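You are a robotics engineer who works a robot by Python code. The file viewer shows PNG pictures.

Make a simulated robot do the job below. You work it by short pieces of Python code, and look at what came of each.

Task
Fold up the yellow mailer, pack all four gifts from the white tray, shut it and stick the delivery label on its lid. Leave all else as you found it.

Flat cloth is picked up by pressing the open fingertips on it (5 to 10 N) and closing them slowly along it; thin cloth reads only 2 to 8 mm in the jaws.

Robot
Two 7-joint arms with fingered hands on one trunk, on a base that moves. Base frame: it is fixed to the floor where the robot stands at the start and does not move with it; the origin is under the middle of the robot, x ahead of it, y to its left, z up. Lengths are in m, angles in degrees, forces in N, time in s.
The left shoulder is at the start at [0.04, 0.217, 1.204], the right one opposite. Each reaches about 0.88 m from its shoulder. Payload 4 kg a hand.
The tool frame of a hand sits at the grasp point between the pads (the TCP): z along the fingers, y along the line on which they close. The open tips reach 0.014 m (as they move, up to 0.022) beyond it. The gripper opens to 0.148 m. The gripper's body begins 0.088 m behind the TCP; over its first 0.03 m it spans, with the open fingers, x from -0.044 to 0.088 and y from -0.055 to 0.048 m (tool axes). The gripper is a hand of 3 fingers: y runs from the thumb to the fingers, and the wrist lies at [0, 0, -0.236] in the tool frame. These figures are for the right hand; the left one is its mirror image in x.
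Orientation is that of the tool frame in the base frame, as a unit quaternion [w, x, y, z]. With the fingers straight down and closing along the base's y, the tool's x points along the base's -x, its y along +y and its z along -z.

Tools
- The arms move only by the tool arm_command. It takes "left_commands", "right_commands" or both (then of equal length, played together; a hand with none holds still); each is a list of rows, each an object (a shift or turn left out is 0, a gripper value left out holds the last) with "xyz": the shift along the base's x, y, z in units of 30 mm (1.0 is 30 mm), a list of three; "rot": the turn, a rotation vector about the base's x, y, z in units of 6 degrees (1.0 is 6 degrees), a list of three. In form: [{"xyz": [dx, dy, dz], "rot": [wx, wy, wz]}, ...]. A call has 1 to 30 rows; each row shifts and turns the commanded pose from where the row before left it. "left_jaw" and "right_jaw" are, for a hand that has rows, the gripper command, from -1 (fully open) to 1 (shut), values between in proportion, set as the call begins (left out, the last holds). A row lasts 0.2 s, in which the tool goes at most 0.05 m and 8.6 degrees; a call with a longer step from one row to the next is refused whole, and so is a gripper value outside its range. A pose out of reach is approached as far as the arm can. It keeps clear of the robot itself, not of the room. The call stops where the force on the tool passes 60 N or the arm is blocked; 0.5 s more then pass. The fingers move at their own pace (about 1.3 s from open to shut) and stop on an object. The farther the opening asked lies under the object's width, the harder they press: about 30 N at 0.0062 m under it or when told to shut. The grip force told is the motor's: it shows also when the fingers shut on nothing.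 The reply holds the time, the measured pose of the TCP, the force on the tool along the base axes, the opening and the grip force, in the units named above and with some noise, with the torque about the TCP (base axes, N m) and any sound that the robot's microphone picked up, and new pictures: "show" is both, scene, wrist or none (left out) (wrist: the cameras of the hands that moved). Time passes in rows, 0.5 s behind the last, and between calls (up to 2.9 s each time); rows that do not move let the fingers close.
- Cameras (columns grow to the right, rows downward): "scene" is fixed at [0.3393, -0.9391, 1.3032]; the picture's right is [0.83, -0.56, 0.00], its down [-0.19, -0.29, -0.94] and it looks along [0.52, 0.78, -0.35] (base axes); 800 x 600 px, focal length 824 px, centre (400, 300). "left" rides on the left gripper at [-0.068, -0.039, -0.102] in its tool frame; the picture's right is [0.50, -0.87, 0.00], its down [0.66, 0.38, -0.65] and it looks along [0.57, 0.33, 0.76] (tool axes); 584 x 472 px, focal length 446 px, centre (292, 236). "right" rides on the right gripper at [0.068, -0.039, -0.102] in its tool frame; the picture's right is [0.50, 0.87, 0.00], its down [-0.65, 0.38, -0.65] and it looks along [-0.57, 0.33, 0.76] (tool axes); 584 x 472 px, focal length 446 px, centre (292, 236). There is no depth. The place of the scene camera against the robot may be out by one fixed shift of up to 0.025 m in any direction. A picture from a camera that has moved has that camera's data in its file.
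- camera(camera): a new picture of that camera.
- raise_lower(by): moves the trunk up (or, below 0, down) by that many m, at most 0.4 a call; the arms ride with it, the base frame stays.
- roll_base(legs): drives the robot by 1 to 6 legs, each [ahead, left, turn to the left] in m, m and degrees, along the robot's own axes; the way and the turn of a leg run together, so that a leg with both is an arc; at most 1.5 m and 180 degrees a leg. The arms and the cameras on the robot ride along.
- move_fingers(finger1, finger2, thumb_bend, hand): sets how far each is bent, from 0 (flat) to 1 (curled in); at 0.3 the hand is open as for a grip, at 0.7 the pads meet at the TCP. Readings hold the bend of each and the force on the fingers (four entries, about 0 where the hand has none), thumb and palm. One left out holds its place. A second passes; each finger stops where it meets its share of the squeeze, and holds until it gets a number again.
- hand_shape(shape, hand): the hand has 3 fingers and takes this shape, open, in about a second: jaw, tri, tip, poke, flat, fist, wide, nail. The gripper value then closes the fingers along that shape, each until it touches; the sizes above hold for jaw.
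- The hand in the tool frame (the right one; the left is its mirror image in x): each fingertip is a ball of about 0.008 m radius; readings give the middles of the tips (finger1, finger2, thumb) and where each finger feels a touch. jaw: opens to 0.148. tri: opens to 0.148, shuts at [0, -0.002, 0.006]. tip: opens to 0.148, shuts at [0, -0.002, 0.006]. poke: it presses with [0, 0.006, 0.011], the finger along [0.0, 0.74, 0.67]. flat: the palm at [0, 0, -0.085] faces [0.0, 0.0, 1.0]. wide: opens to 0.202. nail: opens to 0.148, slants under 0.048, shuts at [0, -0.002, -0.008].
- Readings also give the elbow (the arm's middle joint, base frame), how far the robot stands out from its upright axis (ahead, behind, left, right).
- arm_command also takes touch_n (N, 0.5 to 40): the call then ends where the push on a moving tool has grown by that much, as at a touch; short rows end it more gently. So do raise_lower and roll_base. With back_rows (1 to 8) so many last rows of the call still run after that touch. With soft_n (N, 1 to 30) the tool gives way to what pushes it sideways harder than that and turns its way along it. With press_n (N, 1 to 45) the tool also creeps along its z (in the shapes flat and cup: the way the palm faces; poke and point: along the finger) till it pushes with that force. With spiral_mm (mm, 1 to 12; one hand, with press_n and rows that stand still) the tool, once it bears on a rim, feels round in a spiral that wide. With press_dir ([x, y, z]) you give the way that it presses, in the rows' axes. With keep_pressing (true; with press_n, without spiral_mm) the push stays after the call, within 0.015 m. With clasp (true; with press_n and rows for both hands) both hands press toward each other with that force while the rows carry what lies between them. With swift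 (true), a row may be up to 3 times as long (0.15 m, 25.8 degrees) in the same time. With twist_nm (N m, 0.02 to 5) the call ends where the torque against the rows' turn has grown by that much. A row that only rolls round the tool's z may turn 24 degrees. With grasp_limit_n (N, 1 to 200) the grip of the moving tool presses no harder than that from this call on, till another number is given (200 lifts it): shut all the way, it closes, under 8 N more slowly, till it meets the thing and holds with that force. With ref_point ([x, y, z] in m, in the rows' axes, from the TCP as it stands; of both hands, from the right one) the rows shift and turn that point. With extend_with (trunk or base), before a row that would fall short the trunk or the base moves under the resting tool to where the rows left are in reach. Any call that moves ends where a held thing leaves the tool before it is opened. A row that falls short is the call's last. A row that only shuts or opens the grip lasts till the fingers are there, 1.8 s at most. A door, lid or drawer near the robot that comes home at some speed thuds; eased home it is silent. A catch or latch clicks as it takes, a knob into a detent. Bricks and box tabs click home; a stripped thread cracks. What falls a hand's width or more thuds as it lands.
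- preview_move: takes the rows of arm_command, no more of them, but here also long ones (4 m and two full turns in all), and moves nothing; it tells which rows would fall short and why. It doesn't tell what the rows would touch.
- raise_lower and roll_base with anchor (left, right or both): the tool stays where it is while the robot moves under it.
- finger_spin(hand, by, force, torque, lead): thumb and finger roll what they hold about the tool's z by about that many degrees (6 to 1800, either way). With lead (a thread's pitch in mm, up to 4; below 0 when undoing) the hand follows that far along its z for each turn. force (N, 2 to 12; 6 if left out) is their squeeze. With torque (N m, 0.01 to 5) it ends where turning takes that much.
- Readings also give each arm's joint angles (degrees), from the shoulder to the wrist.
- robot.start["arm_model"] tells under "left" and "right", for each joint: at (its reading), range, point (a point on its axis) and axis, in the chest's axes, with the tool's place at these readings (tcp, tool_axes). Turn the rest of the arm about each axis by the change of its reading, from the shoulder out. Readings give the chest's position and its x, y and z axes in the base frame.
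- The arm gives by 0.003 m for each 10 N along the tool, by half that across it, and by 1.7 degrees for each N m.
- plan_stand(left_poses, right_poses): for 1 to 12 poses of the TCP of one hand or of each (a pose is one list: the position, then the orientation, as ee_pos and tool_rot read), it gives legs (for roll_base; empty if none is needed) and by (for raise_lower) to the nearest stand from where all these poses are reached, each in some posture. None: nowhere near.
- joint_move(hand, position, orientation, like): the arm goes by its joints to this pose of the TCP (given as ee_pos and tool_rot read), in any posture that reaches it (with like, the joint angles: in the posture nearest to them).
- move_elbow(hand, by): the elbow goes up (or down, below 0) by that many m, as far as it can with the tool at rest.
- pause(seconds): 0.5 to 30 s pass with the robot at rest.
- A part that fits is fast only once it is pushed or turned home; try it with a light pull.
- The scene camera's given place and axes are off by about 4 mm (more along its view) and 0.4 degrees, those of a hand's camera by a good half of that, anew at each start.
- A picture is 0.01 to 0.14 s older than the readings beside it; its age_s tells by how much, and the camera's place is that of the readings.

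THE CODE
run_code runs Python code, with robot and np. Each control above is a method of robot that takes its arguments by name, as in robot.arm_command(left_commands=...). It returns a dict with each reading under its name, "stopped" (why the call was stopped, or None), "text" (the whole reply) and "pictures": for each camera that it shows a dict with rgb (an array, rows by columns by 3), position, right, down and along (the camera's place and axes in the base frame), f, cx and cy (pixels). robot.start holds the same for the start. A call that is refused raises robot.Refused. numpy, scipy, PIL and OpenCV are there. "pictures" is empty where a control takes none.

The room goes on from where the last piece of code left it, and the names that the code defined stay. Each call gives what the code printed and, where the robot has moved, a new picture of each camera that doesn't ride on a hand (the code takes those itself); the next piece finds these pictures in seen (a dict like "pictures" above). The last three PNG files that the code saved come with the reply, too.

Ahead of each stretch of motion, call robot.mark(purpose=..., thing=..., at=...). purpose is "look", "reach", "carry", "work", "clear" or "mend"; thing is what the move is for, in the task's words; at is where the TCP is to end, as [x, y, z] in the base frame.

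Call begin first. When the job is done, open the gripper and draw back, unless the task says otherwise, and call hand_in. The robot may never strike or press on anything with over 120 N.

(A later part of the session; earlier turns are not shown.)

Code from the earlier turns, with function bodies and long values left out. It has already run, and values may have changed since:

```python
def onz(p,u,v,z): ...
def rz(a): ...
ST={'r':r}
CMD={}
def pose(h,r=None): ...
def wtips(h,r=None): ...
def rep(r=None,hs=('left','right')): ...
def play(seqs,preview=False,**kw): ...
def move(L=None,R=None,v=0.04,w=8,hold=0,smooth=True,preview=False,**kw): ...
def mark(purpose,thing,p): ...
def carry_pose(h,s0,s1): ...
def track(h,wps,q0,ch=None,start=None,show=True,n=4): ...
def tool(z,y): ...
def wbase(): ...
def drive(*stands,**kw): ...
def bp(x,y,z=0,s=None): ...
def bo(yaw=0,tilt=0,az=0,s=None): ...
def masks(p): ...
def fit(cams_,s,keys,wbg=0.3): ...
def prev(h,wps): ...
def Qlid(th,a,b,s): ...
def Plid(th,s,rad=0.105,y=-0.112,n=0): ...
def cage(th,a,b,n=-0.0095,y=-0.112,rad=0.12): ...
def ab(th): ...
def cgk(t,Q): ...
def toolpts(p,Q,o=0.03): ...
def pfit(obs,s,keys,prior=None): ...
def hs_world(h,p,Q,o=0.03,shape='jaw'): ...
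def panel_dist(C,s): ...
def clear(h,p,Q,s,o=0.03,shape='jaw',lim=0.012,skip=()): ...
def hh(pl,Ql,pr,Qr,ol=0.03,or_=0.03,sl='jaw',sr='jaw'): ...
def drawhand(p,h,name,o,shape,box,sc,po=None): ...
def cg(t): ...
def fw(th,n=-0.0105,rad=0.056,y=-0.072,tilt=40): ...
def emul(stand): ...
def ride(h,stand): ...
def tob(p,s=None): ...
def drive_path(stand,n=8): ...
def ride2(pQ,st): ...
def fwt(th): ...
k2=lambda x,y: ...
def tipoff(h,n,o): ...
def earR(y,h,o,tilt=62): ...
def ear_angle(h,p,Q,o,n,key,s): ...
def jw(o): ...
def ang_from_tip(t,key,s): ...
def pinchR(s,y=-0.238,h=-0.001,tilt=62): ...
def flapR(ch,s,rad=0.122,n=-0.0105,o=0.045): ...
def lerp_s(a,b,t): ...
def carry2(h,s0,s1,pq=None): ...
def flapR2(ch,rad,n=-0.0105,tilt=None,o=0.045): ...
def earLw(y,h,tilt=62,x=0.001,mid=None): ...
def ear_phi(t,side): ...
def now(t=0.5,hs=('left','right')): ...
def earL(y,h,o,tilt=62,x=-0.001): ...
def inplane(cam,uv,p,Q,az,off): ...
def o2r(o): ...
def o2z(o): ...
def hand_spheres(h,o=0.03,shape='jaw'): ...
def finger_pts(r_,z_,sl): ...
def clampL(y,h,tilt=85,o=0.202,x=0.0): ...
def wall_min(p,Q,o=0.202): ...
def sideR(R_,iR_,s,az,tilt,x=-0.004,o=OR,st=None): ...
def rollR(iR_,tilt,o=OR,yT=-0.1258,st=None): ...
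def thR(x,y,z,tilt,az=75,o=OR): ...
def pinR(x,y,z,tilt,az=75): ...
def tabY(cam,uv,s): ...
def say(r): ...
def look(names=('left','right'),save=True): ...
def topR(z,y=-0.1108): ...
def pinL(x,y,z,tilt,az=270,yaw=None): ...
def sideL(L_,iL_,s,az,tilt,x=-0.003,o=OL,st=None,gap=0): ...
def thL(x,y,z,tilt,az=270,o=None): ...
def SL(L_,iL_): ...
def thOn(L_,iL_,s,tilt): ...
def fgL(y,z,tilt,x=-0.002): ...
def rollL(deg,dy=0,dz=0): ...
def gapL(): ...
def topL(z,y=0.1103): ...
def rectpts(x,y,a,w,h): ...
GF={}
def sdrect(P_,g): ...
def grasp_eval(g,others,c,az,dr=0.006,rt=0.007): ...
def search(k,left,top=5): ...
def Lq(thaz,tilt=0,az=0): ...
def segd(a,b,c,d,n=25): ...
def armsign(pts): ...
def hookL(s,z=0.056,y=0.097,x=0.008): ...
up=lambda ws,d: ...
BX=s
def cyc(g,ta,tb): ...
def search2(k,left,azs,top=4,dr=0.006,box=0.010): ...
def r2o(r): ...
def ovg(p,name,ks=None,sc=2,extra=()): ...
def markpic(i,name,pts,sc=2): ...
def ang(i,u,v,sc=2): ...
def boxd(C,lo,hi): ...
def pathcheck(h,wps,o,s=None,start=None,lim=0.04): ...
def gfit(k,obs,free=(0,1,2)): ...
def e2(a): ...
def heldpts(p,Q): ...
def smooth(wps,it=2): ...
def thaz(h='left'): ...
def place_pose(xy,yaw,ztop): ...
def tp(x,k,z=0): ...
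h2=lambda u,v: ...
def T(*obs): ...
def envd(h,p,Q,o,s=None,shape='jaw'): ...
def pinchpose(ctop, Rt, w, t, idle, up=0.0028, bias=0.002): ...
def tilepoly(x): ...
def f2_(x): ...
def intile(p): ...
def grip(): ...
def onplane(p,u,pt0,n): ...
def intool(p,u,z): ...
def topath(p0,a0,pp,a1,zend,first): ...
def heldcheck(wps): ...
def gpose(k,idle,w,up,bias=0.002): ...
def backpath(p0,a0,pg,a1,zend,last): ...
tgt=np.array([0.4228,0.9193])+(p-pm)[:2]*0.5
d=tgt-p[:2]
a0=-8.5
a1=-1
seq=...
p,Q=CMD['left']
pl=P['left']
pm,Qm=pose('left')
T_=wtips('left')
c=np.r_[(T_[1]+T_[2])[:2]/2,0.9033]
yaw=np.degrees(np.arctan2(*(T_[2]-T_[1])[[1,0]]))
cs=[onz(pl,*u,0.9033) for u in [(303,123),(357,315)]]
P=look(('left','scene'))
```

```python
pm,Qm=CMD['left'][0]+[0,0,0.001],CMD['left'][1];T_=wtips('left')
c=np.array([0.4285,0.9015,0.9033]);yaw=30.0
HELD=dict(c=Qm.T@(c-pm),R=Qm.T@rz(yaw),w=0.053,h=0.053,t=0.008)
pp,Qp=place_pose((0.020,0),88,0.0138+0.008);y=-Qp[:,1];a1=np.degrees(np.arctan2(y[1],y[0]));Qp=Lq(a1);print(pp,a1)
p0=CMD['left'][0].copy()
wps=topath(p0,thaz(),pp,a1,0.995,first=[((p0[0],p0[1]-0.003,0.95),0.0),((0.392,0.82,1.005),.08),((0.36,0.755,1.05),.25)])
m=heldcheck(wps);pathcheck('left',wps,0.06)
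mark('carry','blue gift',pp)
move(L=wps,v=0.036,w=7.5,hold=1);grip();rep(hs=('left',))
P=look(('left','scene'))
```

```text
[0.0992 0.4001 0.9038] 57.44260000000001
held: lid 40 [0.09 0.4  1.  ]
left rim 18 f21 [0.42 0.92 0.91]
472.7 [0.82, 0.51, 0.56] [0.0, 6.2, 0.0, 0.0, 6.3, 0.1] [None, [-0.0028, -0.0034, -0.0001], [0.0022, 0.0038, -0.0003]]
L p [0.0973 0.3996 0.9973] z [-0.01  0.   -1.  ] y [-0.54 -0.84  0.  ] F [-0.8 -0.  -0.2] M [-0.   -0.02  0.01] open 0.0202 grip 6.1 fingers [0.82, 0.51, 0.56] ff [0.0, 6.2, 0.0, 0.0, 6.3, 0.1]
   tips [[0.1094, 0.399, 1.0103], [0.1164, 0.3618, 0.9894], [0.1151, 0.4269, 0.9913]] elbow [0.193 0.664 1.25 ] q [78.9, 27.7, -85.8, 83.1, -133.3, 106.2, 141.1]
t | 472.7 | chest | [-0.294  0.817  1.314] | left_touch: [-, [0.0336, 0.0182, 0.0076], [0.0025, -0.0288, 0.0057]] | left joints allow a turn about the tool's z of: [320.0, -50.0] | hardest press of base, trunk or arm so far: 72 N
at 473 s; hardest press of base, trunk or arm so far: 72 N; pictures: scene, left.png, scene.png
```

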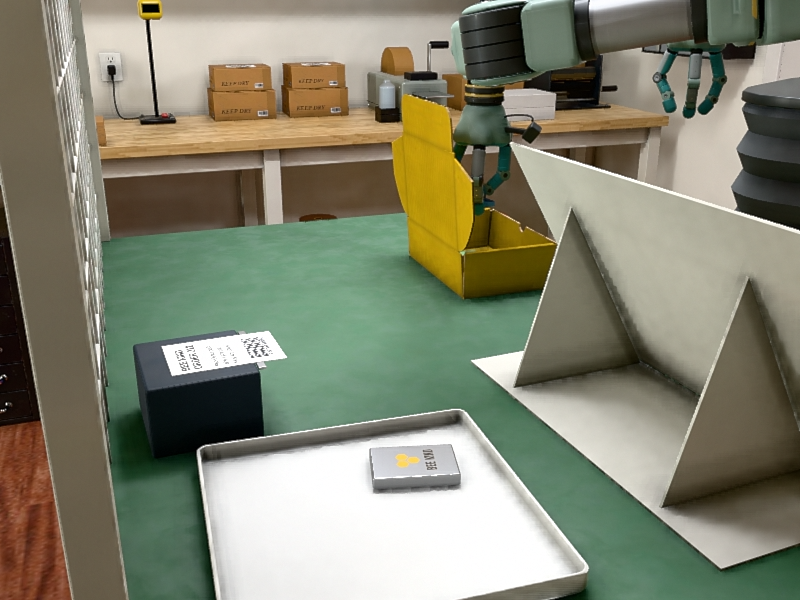

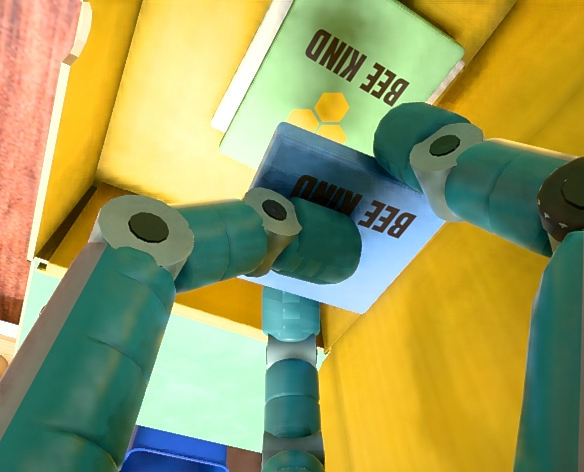

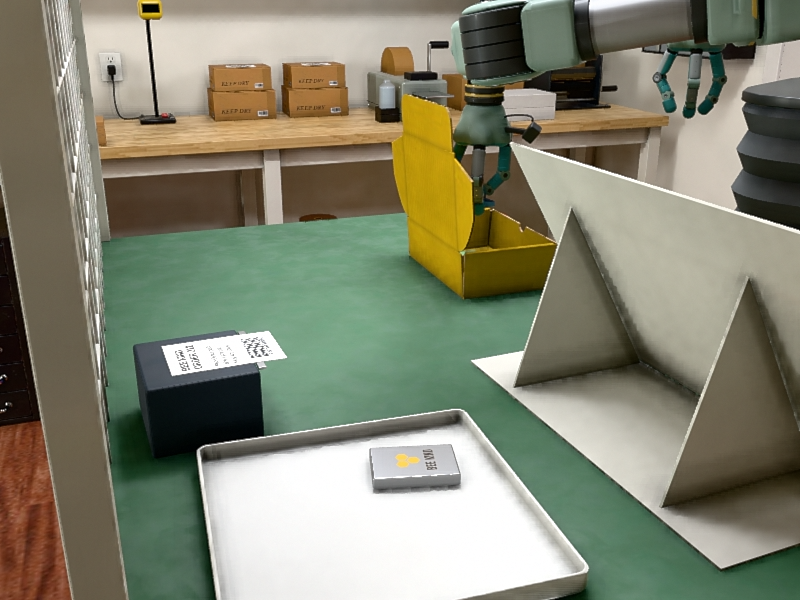

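```python
ST['r']=robot.move_elbow(hand='left',by=0.07)
pl=P['left'];print([tob(onz(pl,*u,0.8958),BX) if 0 else onz(pl,*u,0.8958).round(4) for u in [(219,148),(464,48)]])
move(L=[(np.r_[pp[:2],0.965],Qp),(np.r_[pp[:2],0.921],Qp)],v=0.025)
play({'left':[(np.r_[pp[:2],z],Qp) for z in (0.917,0.913,0.910,0.907,0.904)]},touch_n=2.0);grip();rep(hs=('left',))
P=look(('left',))
```

```text
[array([0.0794, 0.3467, 0.8958]), array([0.1574, 0.444 , 0.8958])]
476.7 [0.82, 0.53, 0.55] [0.0, 3.5, 0.0, 0.0, 3.2, 0.1] [None, [-0.0025, -0.0046, 0.001], [0.0035, 0.0049, 0.0004]]
L p [0.0984 0.3975 0.9159] z [-0.  0. -1.] y [-0.54 -0.84 -0.  ] F [0.2 0.4 0.5] M [ 0.   -0.01  0.01] open 0.0227 grip 3.7 fingers [0.82, 0.53, 0.55] ff [0.0, 3.5, 0.0, 0.0, 3.2, 0.1]
   tips [[0.1096, 0.3984, 0.9275], [0.1165, 0.3618, 0.9095], [0.1177, 0.4289, 0.9099]] elbow [0.181 0.642 1.269] q [83.8, 23.8, -111.5, 76.6, -111.8, 76.9, 151.7]
t | 476.7 | chest | [-0.295  0.816  1.317] | left_touch: [-, [0.032, 0.0158, 0.0072], [0.003, -0.032, 0.0064]] | left joints allow a turn about the tool's z of: [320.0, -20.0] | hardest press of base, trunk or arm so far: 72 N | stopped in row 4 (left hand): the force on the tool changed by as much as was asked; the commanded pose now lies on the row's line, as far along as the tool got
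at 477 s; hardest press of base, trunk or arm so far: 72 N; pictures: scene, left.png
```

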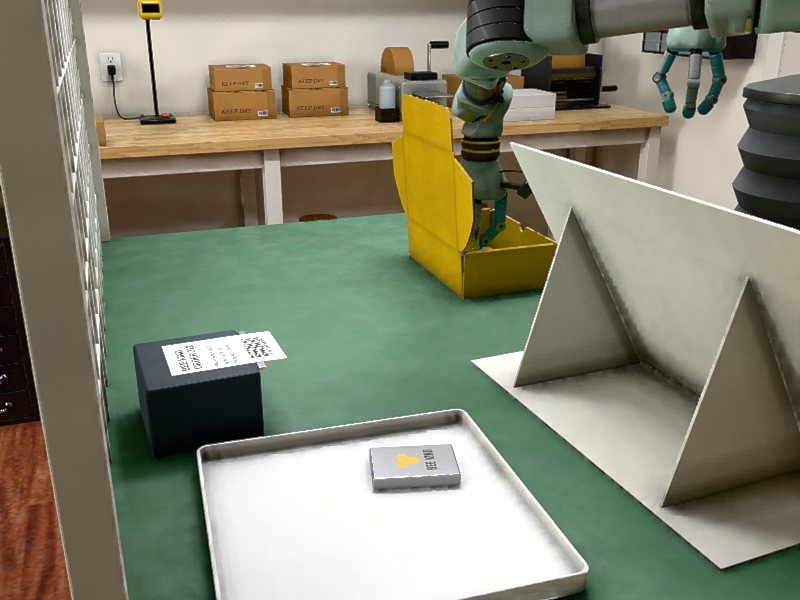

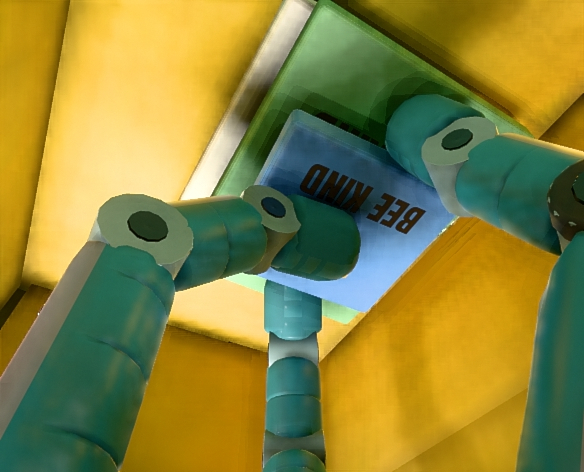

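```python
p,Q=CMD['left']
play({'left':[(np.r_[pp[:2],0.9128],Qp)]})
mark('clear','blue gift',CMD['left'][0])
ST['r']=robot.move_fingers(finger2=0.415,thumb_bend=0.415,hand='left');grip();rep(hs=('left',));print(ST['r']['left_fingertips'])
P=look(('left','scene'))
ps=P['scene'];ovg(ps,'ov.png',['grey'])
```

```text
479.0 [0.82, 0.41, 0.4] [0.1, 1.7, 0.1, 0.0, 0.1, 0.0] [None, [0.0057, -0.0021, 0.0085], None]
L p [0.0983 0.3999 0.9142] z [ 0.   -0.01 -1.  ] y [-0.54 -0.84  0.  ] F [-0.6  1.   1.6] M [-0.11 -0.05 -0.01] open 0.0462 grip 0.9 fingers [0.82, 0.41, 0.4] ff [0.1, 1.7, 0.1, 0.0, 0.1, 0.0]
   tips [[0.1094, 0.4009, 0.9258], [0.1245, 0.3448, 0.908], [0.1328, 0.453, 0.9081]] elbow [0.183 0.645 1.272] q [83.6, 24.1, -111.6, 77.4, -112.7, 76.4, 152.8]
t | 479.0 | chest | [-0.295  0.817  1.317] | left_mean force: [0.61, -0.69, 3.58] | left_touch: [-, [0.0575, 0.0302, 0.0152], -] | right_mean force: [0.01, -0.1, 0.17] | hardest press of base, trunk or arm so far: 72 N
[[0.009, -0.0068, -0.0116], [0.0518, 0.0323, 0.0067], [0.0004, -0.0633, 0.0059]]
at 479 s; hardest press of base, trunk or arm so far: 72 N; pictures: scene, left.png, scene.png, ov.png
```

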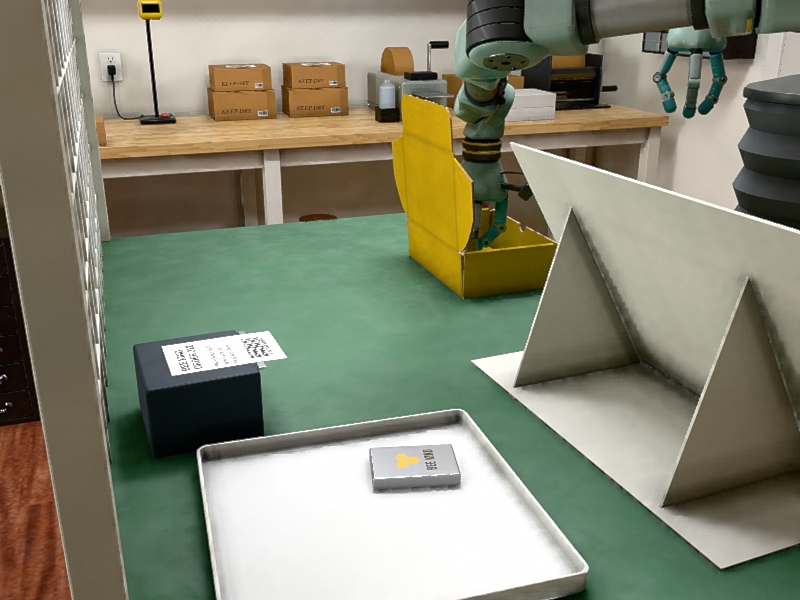

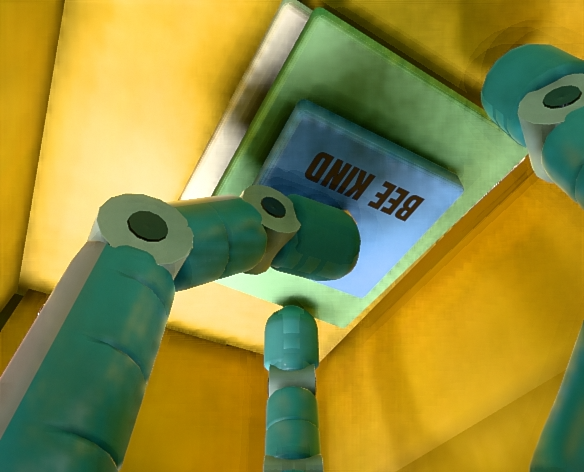

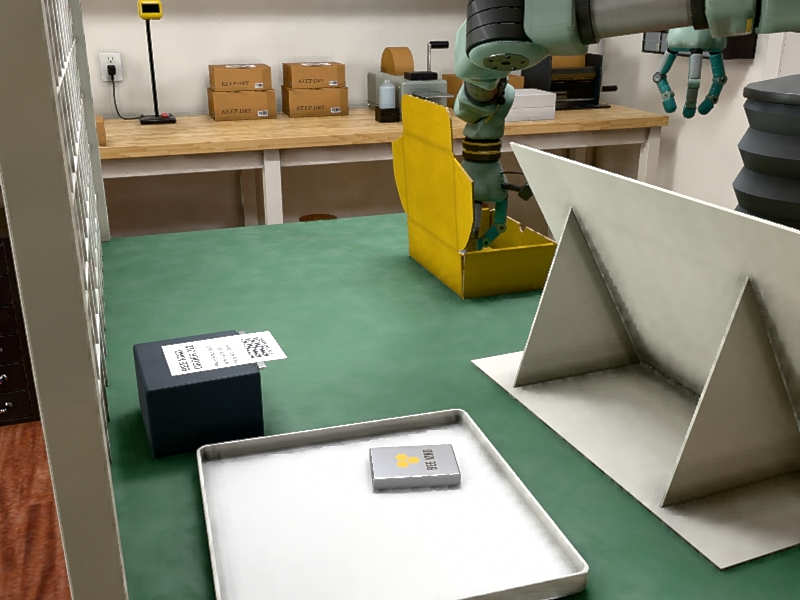

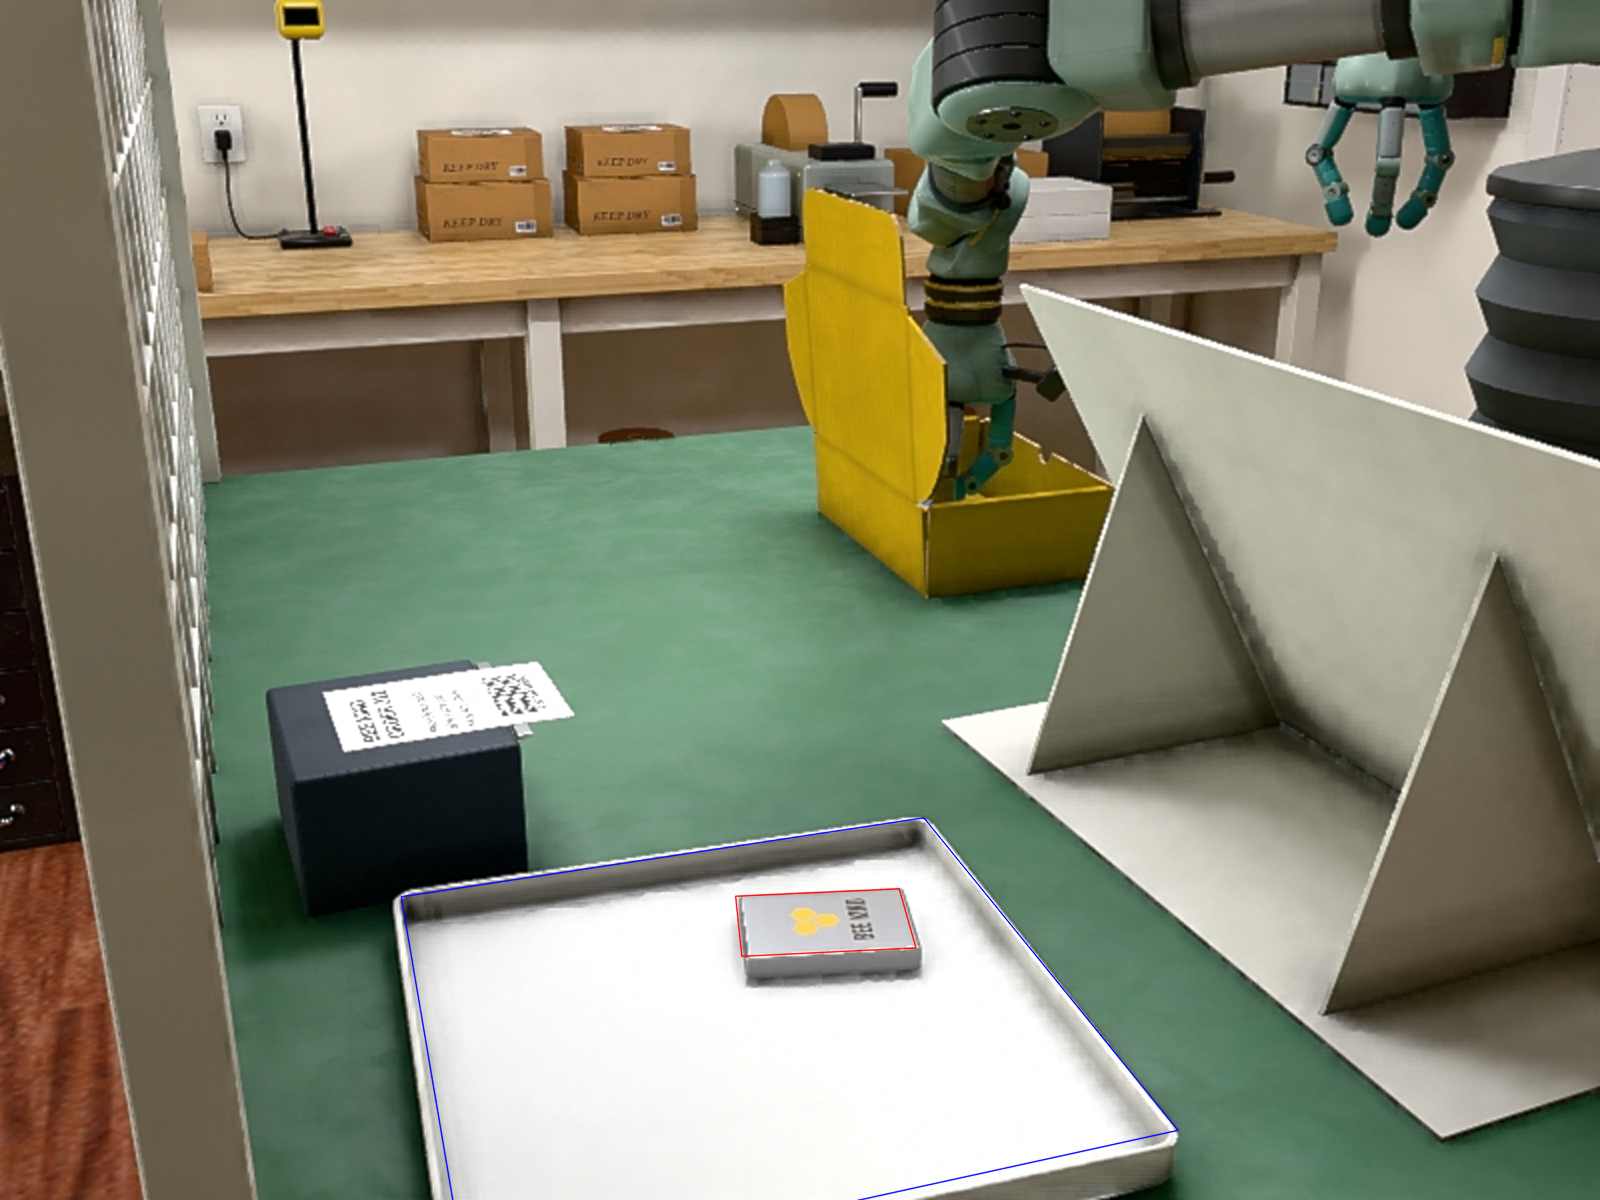

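```python
blue_c=(onz(P['left'],301,107,0.907)+onz(P['left'],358,297,0.907))/2;print('blue in box',blue_c,[onz(P['left'],*u,0.907).round(4) for u in [(301,107),(358,297),(462,188)]])
GF['grey'][:2]=[0.4056,0.9272]
pg,Qg=gpose('grey',76,0.0784,0.0085,bias=0.001);print(pg)
p0=CMD['left'][0].copy()
wps=backpath(p0,thaz(),pg,-44,0.945,last=[((0.37,0.80,1.04),.75),((0.402,0.925,0.99),.95)])
pathcheck('left',wps[3:],0.11,start=wps[2]);pathcheck('left',[(pg,Qg)],0.1,start=wps[-1])
mark('reach','grey gift',pg)
move(L=wps,v=0.038,w=7.5,hold=1);rep(hs=('left',))
P=look(('left','scene'));ovg(P['left'],'ov.png',['grey'])
```

```text
blue in box [0.1153 0.3978 0.907 ] [array([0.0884, 0.4257, 0.907 ]), array([0.1421, 0.3699, 0.907 ]), array([0.1428, 0.4252, 0.907 ])]
[0.4122 0.9536 0.8982]
left sign 32 f1tip [0.27 0.63 1.16] | box 39 f1tip [0.09 0.4  1.  ] | rim 35 f2tip [0.41 0.95 0.94]
left rim 12 f21 [0.41 0.95 0.9 ]
L p [0.4129 0.9549 0.9447] z [-0.01 -0.01 -1.  ] y [-0.72  0.69  0.  ] F [-0.8  0.2 -1.2] M [-0.02 -0.01 -0.01] open 0.045 grip 0.1 fingers [0.82, 0.41, 0.41] ff [0.0, 0.0, 0.1, 0.0, 0.1, 0.0]
   tips [[0.4117, 0.9438, 0.9564], [0.3531, 0.9383, 0.939], [0.4574, 0.9117, 0.9375]] elbow [0.197 1.117 1.271] q [113.5, 106.3, -130.3, 84.2, -119.4, 85.3, -25.7]
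t | 485.4 | chest | [-0.293  0.821  1.321] | left joints allow a turn about the tool's z of: [150.0, -220.0] | hardest press of base, trunk or arm so far: 72 N
at 485 s; hardest press of base, trunk or arm so far: 72 N; pictures: scene, left.png, scene.png, ov.png
```

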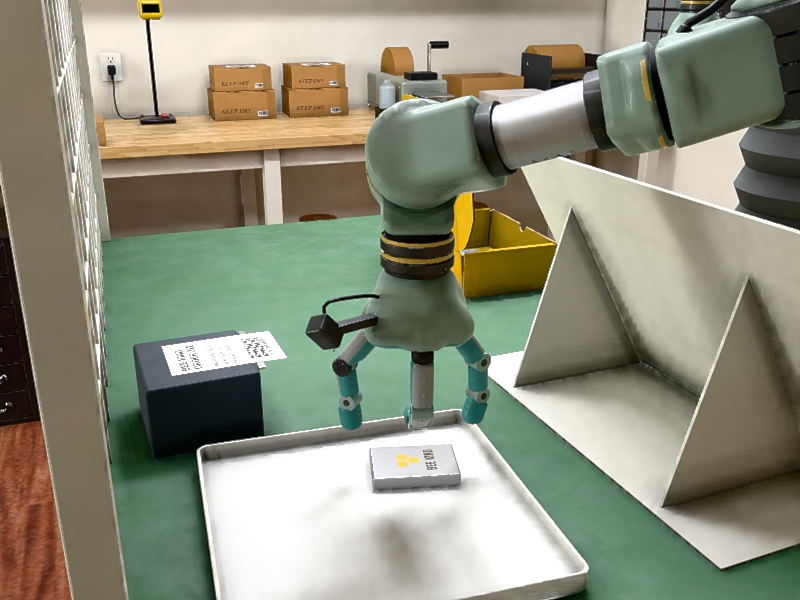

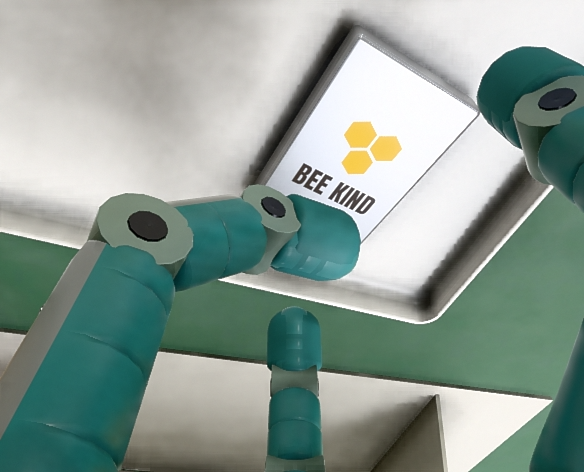

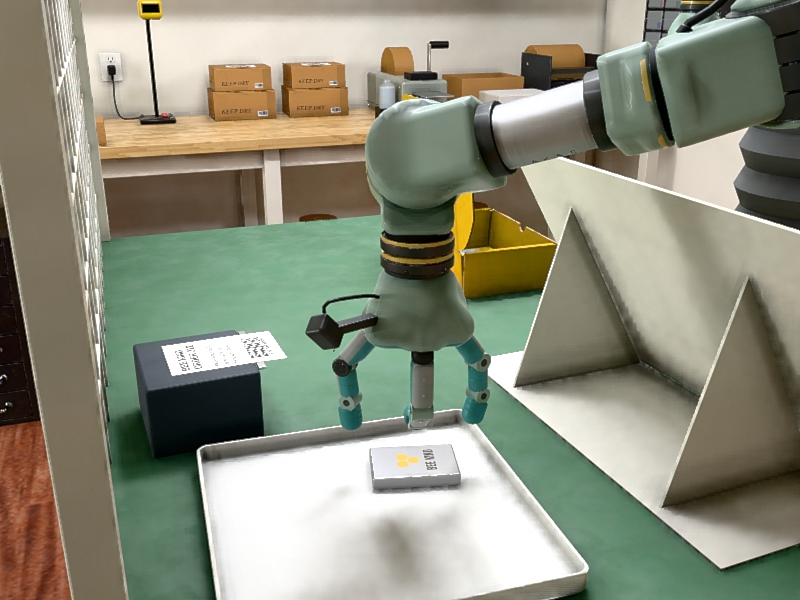

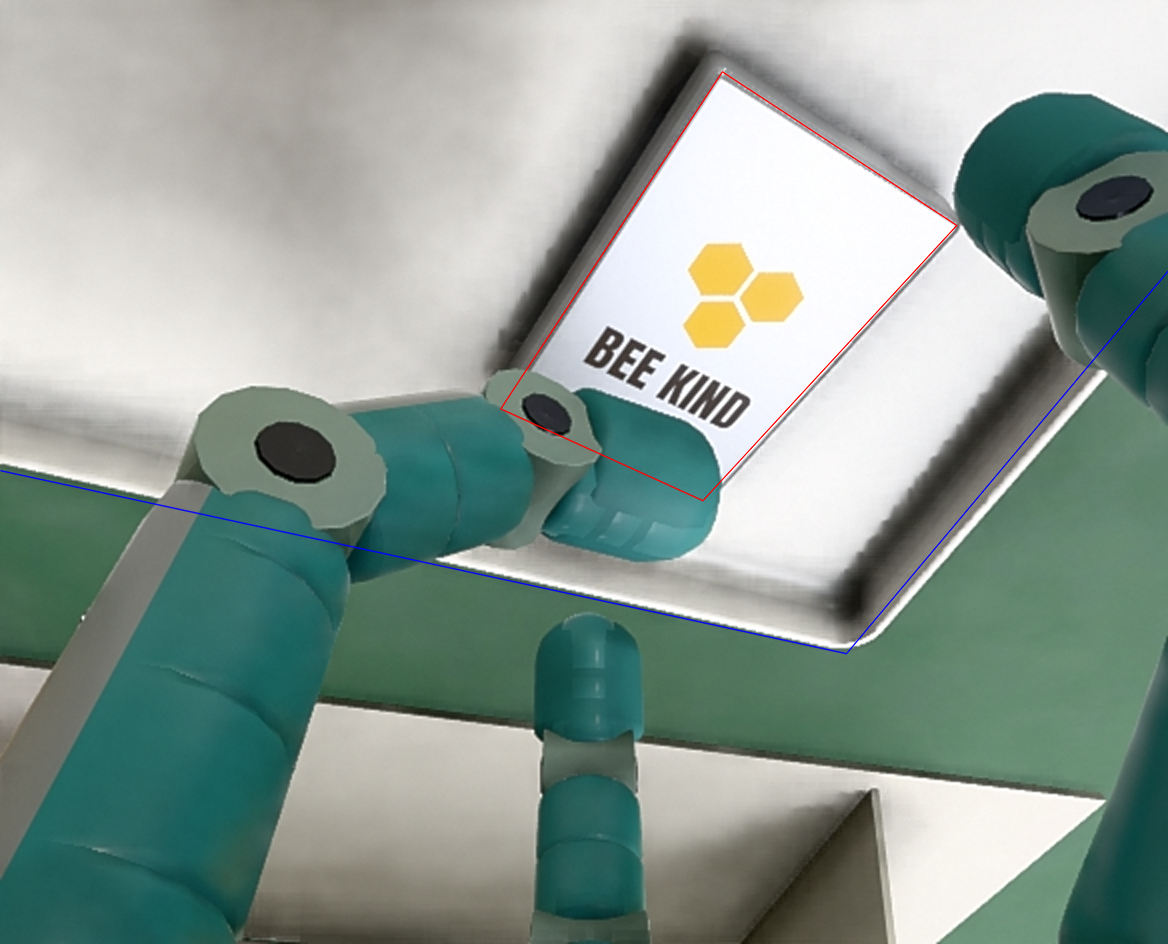

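```python
play({'left':[(np.r_[pg[:2],z],Qg) for z in (0.934,0.918,0.907)]})
play({'left':[(np.r_[pg[:2],z],Qg) for z in (0.903,0.8995,0.8965,0.894)]},touch_n=2.0);rep(hs=('left',));print(CMD['left'][0])
P=look(('left',))
```

```text
L p [0.414  0.9543 0.8986] z [-0.01 -0.   -1.  ] y [-0.72  0.7   0.  ] F [0.4 0.1 1.5] M [-0.01  0.11  0.01] open 0.0442 grip 1.2 fingers [0.82, 0.41, 0.41] ff [0.1, 1.6, 0.0, 0.1, 0.0, 0.0]
   tips [[0.4127, 0.9432, 0.9102], [0.3541, 0.9379, 0.8929], [0.4576, 0.9118, 0.8923]] elbow [0.219 1.09  1.287] q [101.8, 99.6, -135.2, 79.9, -103.4, 66.5, -20.6]
t | 488.7 | chest | [-0.293  0.821  1.315] | left_touch: [-, [0.056, 0.0324, 0.0145], -] | left joints allow a turn about the tool's z of: [150.0, -190.0] | hardest press of base, trunk or arm so far: 72 N | stopped in row 4 (left hand): the force on the tool changed by as much as was asked; the commanded pose now lies on the row's line, as far along as the tool got
[0.414  0.9543 0.8986]
at 489 s; hardest press of base, trunk or arm so far: 72 N; pictures: scene, left.png
```

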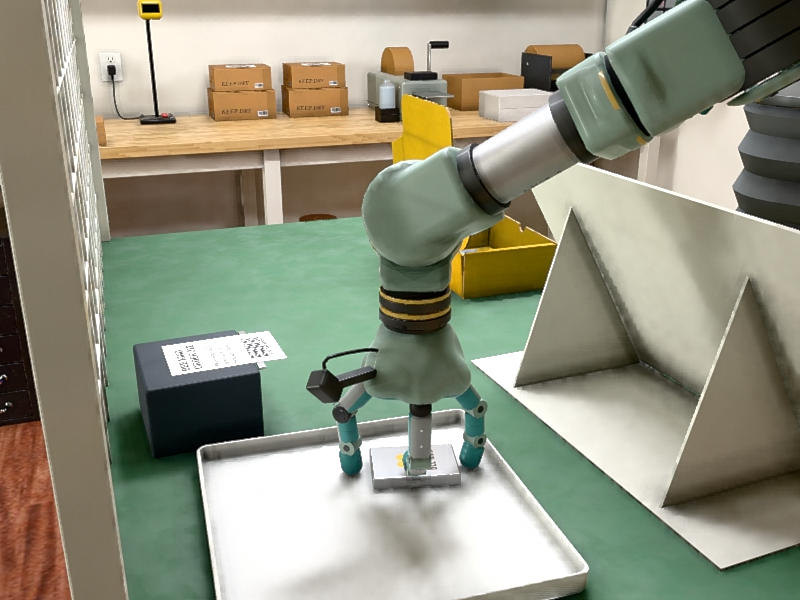

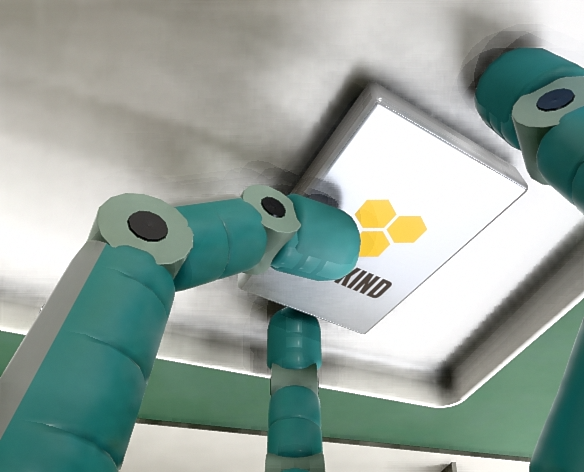

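```python
ST['r']=robot.move_fingers(finger2=0.485,thumb_bend=0.48,hand='left');grip();rep(hs=('left',));print(ST['r']['left_fingertips'])
P=look(('left',))
```

```text
490.0 [0.82, 0.43, 0.47] [0.0, 5.2, 0.1, 0.0, 2.5, 0.1] [None, [-0.001, -0.0017, 0.0032], [0.0039, 0.0062, 0.0]]
L p [0.4131 0.9533 0.8979] z [-0.01 -0.   -1.  ] y [-0.72  0.69  0.  ] F [ 0.4 -0.1  2.8] M [-0.07  0.16  0.03] open 0.0326 grip 3.6 fingers [0.82, 0.43, 0.47] ff [0.0, 5.2, 0.1, 0.0, 2.5, 0.1]
   tips [[0.4119, 0.9421, 0.9095], [0.3574, 0.9369, 0.8909], [0.4487, 0.9196, 0.8926]] elbow [0.219 1.09  1.287] q [101.9, 99.6, -135.2, 79.8, -103.2, 66.7, -20.6]
t | 490.0 | chest | [-0.293  0.821  1.315] | left_mean force: [-0.3, 0.62, 2.72] | left_touch: [-, [0.0494, 0.0271, 0.0107], [0.0035, -0.0428, 0.0051]] | right_mean force: [-0.22, 0.15, -0.22] | hardest press of base, trunk or arm so far: 72 N
[[0.009, -0.0068, -0.0116], [0.0504, 0.0288, 0.0075], [-0.0004, -0.049, 0.0051]]
at 490 s; hardest press of base, trunk or arm so far: 72 N; pictures: scene, left.png
```

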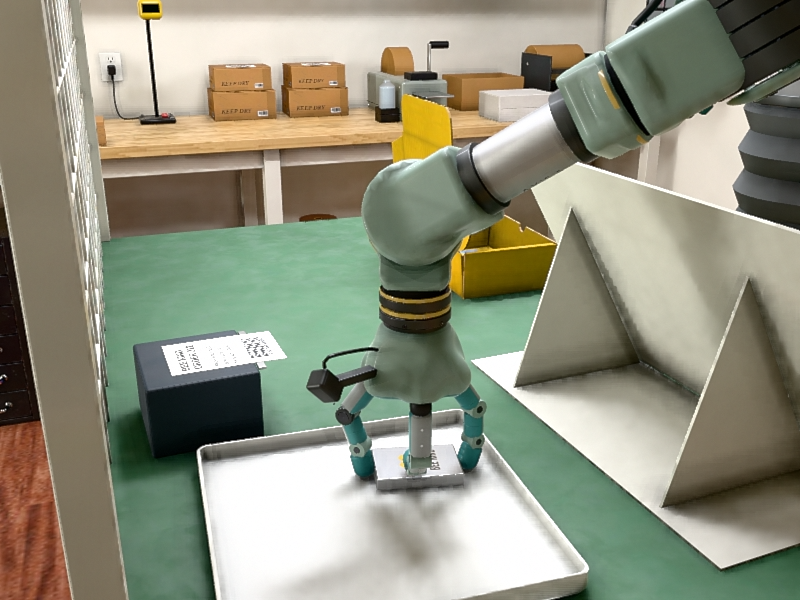

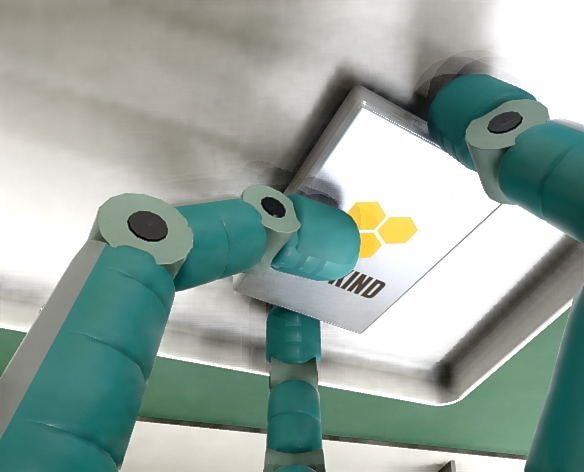

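```python
ST['r']=robot.move_fingers(finger2=0.497,thumb_bend=0.495,hand='left');grip()
p,Q=CMD['left']
pm,Qm=pose('left')
mark('carry','grey gift',p+[0,0,0.014])
play({'left':[(p+[0,0,z],Qg) for z in (0.005,0.014)]});grip();rep(hs=('left',));print(ST['r']['left_fingertips'])
P=look(('left',))
```

```text
490.9 [0.82, 0.43, 0.51] [0.1, 5.7, 0.0, 0.0, 7.8, 0.1] [None, [-0.002, -0.0052, 0.001], [0.0019, 0.0028, 0.0029]]
492.0 [0.82, 0.43, 0.51] [0.1, 5.6, 0.0, 0.0, 5.6, 0.1] [None, [-0.0032, -0.0043, 0.0015], [0.0027, 0.0047, 0.0005]]
L p [0.4124 0.9549 0.912 ] z [-0.  0. -1.] y [-0.72  0.7   0.  ] F [-0.4 -0.8  0.1] M [ 0.03 -0.03 -0.01] open 0.0309 grip 5.6 fingers [0.82, 0.43, 0.51] ff [0.1, 5.6, 0.0, 0.0, 5.6, 0.1]
   tips [[0.4111, 0.9436, 0.9236], [0.3553, 0.9414, 0.9061], [0.4446, 0.9233, 0.9053]] elbow [0.217 1.097 1.293] q [100.2, 100.8, -131.2, 81.8, -106.5, 69.2, -20.0]
t | 492.0 | chest | [-0.292  0.82   1.319] | left_touch: [-, [0.0462, 0.0274, 0.0074], [0.003, -0.0404, 0.0071]] | left joints allow a turn about the tool's z of: [150.0, -220.0] | hardest press of base, trunk or arm so far: 72 N
[[0.009, -0.0068, -0.0116], [0.0494, 0.0317, 0.0059], [0.0003, -0.0451, 0.0066]]
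at 492 s; hardest press of base, trunk or arm so far: 72 N; pictures: scene, left.png
```

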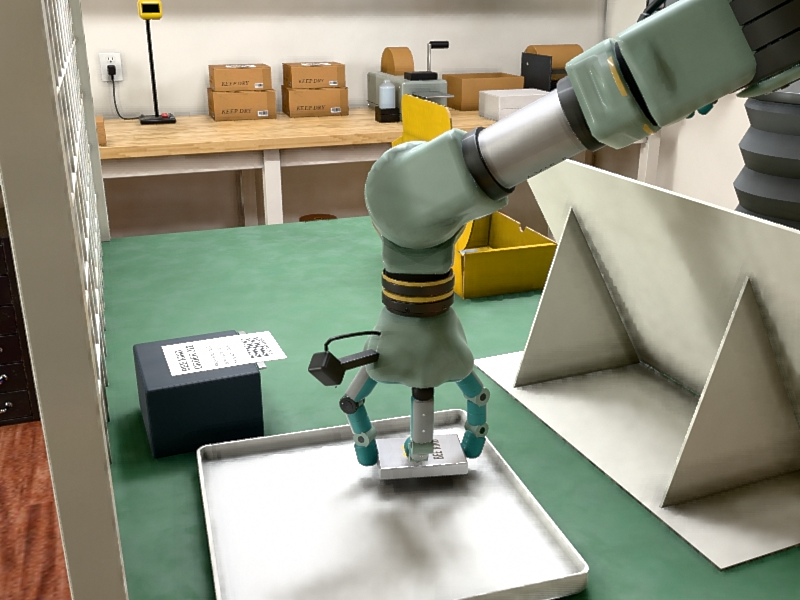

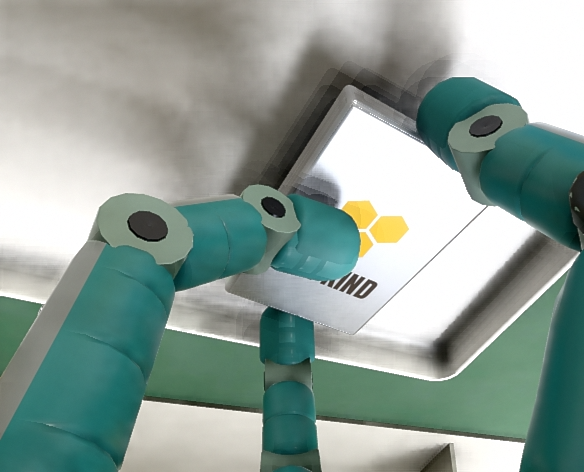

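```python
pl=P['left'];pm,Qm=pose('left');zt=pm[2]-0.0026
cs=[onz(pl,*u,zt) for u in [(354,102),(227,289),(353,335)]];print(np.round(cs,4),np.linalg.norm(cs[0]-cs[1]),np.linalg.norm(cs[2]-cs[1]))
c=(cs[0]+cs[2])/2;yaw=np.degrees(np.arctan2(*(cs[0]-cs[1])[[1,0]]));print(c,yaw)
HELD=dict(c=Qm.T@(c-pm),R=Qm.T@rz(yaw),w=0.0784,h=0.052,t=0.0113)
Qp=Lq(56.5);pp=np.array([0.1165,0.3975,0.9183])-Qp@HELD['c'];a1=56.5;print(pp,(Qp@HELD['R'])[:,0])
p0=CMD['left'][0].copy()
wps=topath(p0,thaz(),pp,a1,1.0,first=[((p0[0],p0[1]-0.004,0.955),0.0),((0.39,0.835,1.005),.1),((0.36,0.76,1.05),.27)])
m=heldcheck(wps);pathcheck('left',wps,0.09)
if m>0.02:
    mark('carry','grey gift',pp)
    move(L=wps,v=0.036,w=7.5,hold=1);grip();rep(hs=('left',))
    P=look(('left','scene'))
```

```text
[[0.4472 0.9485 0.9094]
 [0.3709 0.9663 0.9094]
 [0.3588 0.9147 0.9094]] 0.07830987727606904 0.05297073293916097
[0.403  0.9316 0.9094] -13.115405521604021
[0.0919 0.4025 0.9208] [0.0447 0.999  0.0013]
held: lid 40 [0.09 0.4  1.  ]
left sign 40 f11 [0.29 0.64 1.15] | box 38 f1tip [0.09 0.4  1.  ] | rim 29 f20 [0.41 0.95 0.92]
498.7 [0.82, 0.43, 0.51] [0.0, 5.4, 0.0, 0.1, 5.4, 0.1] [None, [-0.0035, -0.0047, 0.0007], [0.0036, 0.0039, 0.0005]]
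L p [0.0837 0.4045 0.9999] z [ 0.  0. -1.] y [-0.56 -0.83 -0.  ] F [ 0.6  0.1 -1.5] M [-0.02  0.03  0.02] open 0.0305 grip 5.4 fingers [0.82, 0.43, 0.51] ff [0.0, 5.4, 0.0, 0.1, 5.4, 0.1]
   tips [[0.095, 0.4051, 1.0115], [0.1072, 0.3507, 0.9939], [0.109, 0.4419, 0.9934]] elbow [0.197 0.662 1.265] q [81.0, 28.0, -90.0, 86.3, -129.8, 102.6, 144.9]
t | 498.7 | chest | [-0.293  0.816  1.318] | left_touch: [-, [0.0459, 0.027, 0.0066], [0.0039, -0.0412, 0.0071]] | left joints allow a turn about the tool's z of: [320.0, -50.0] | hardest press of base, trunk or arm so far: 72 N
at 499 s; hardest press of base, trunk or arm so far: 72 N; pictures: scene, left.png, scene.png
```

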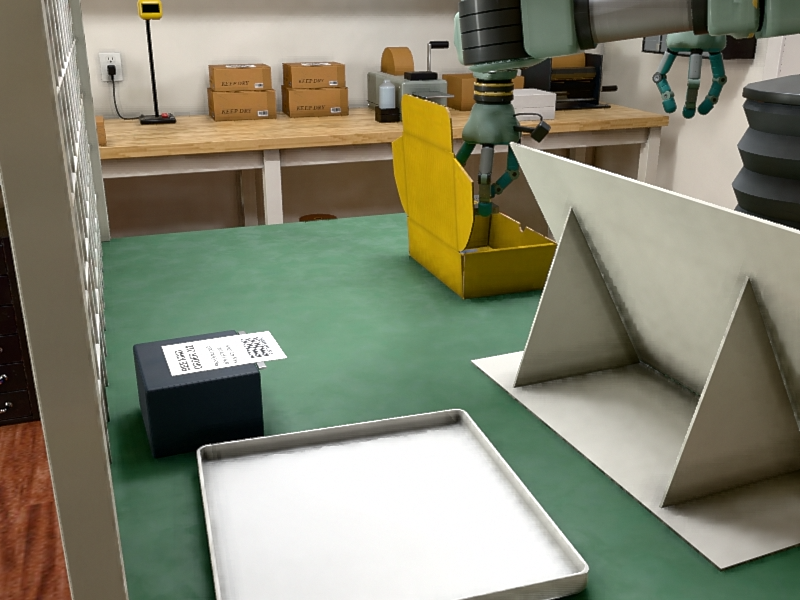

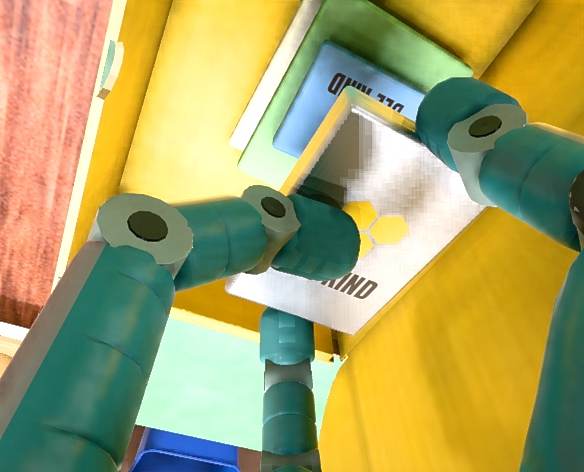

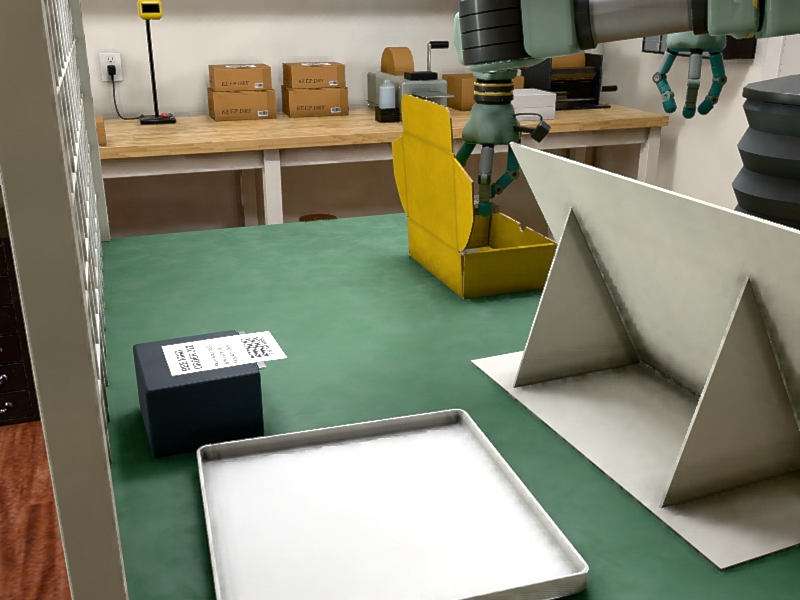

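```python
ST['r']=robot.move_elbow(hand='left',by=0.05)
move(L=[(np.r_[pp[:2],0.97],Qp),(pp+[0,0,0.008],Qp)],v=0.025)
play({'left':[(pp+[0,0,z],Qp) for z in (0.005,0.002,-0.001,-0.004)]},touch_n=2.5);grip();rep(hs=('left',))
P=look(('left',))
```

```text
502.4 [0.82, 0.43, 0.52] [0.1, 5.1, 0.0, 0.1, 5.0, 0.0] [None, [-0.0026, -0.0053, 0.0005], [0.003, 0.0051, -0.0006]]
L p [0.0906 0.4025 0.9242] z [ 0.  0. -1.] y [-0.56 -0.83 -0.  ] F [0.8 0.2 0.2] M [ 0.02 -0.03 -0.01] open 0.0301 grip 5.4 fingers [0.82, 0.43, 0.52] ff [0.1, 5.1, 0.0, 0.1, 5.0, 0.0]
   tips [[0.1018, 0.4032, 0.9358], [0.1137, 0.3492, 0.9188], [0.1158, 0.4405, 0.917]] elbow [0.188 0.649 1.268] q [83.1, 24.7, -108.6, 79.3, -115.3, 80.0, 151.8]
t | 502.4 | chest | [-0.294  0.816  1.319] | left_touch: [-, [0.0462, 0.0262, 0.0058], [0.0029, -0.0405, 0.0067]] | left joints allow a turn about the tool's z of: [320.0, -40.0] | hardest press of base, trunk or arm so far: 72 N | stopped in row 4 (left hand): the force on the tool changed by as much as was asked; the commanded pose now lies on the row's line, as far along as the tool got
at 502 s; hardest press of base, trunk or arm so far: 72 N; pictures: scene, left.png
```

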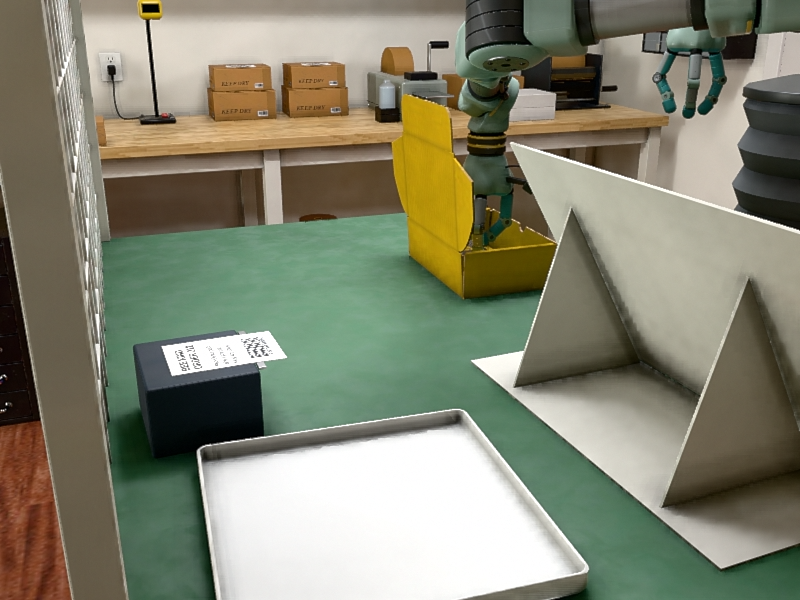

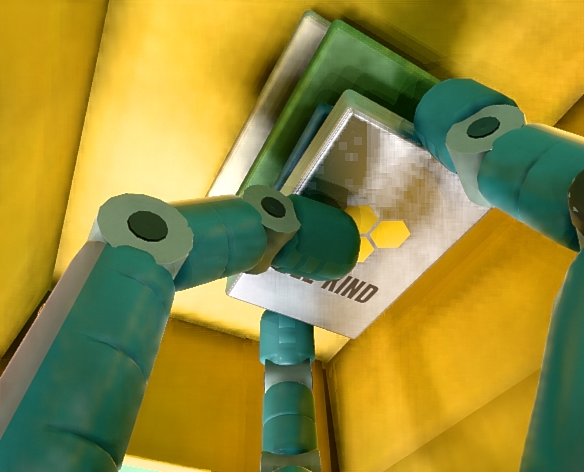

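```python
mark('clear','grey gift',CMD['left'][0])
ST['r']=robot.move_fingers(finger2=0.40,thumb_bend=0.45,hand='left');grip();rep(hs=('left',))
P=look(('left','scene'))
print(BX)
```

```text
503.6 [0.82, 0.4, 0.42] [0.0, 0.0, 0.0, 0.0, 0.0, 0.0] None
L p [0.0908 0.4031 0.9243] z [ 0.  0. -1.] y [-0.56 -0.83 -0.  ] F [ 0.1 -0.4 -0.1] M [0.01 0.   0.  ] open 0.0378 grip 0.1 fingers [0.82, 0.4, 0.42] ff [0.0, 0.0, 0.0, 0.0, 0.0, 0.0]
   tips [[0.102, 0.4037, 0.9359], [0.1191, 0.3457, 0.9185], [0.121, 0.4481, 0.9184]] elbow [0.188 0.649 1.268] q [83.2, 24.7, -108.6, 79.4, -115.3, 80.0, 151.8]
t | 503.6 | chest | [-0.294  0.817  1.319] | left_mean force: [0.01, 0.01, -0.04] | right_mean force: [0.27, -0.09, -0.25] | hardest press of base, trunk or arm so far: 72 N
{'x': 0.0971, 'y': 0.3947, 'yaw': 0.4426, 'B': 86.8777, 'F': 87, 'lid': -2.45, 'eFR': 90, 'eBR': 90, 'R': 91, 'iR': 180, 'eFL': 90, 'eBL': 90, 'L': 90, 'iL': 180, 'z': 0.882, 'roll': 0, 'pitch': 0}
at 504 s; hardest press of base, trunk or arm so far: 72 N; pictures: scene, left.png, scene.png
```

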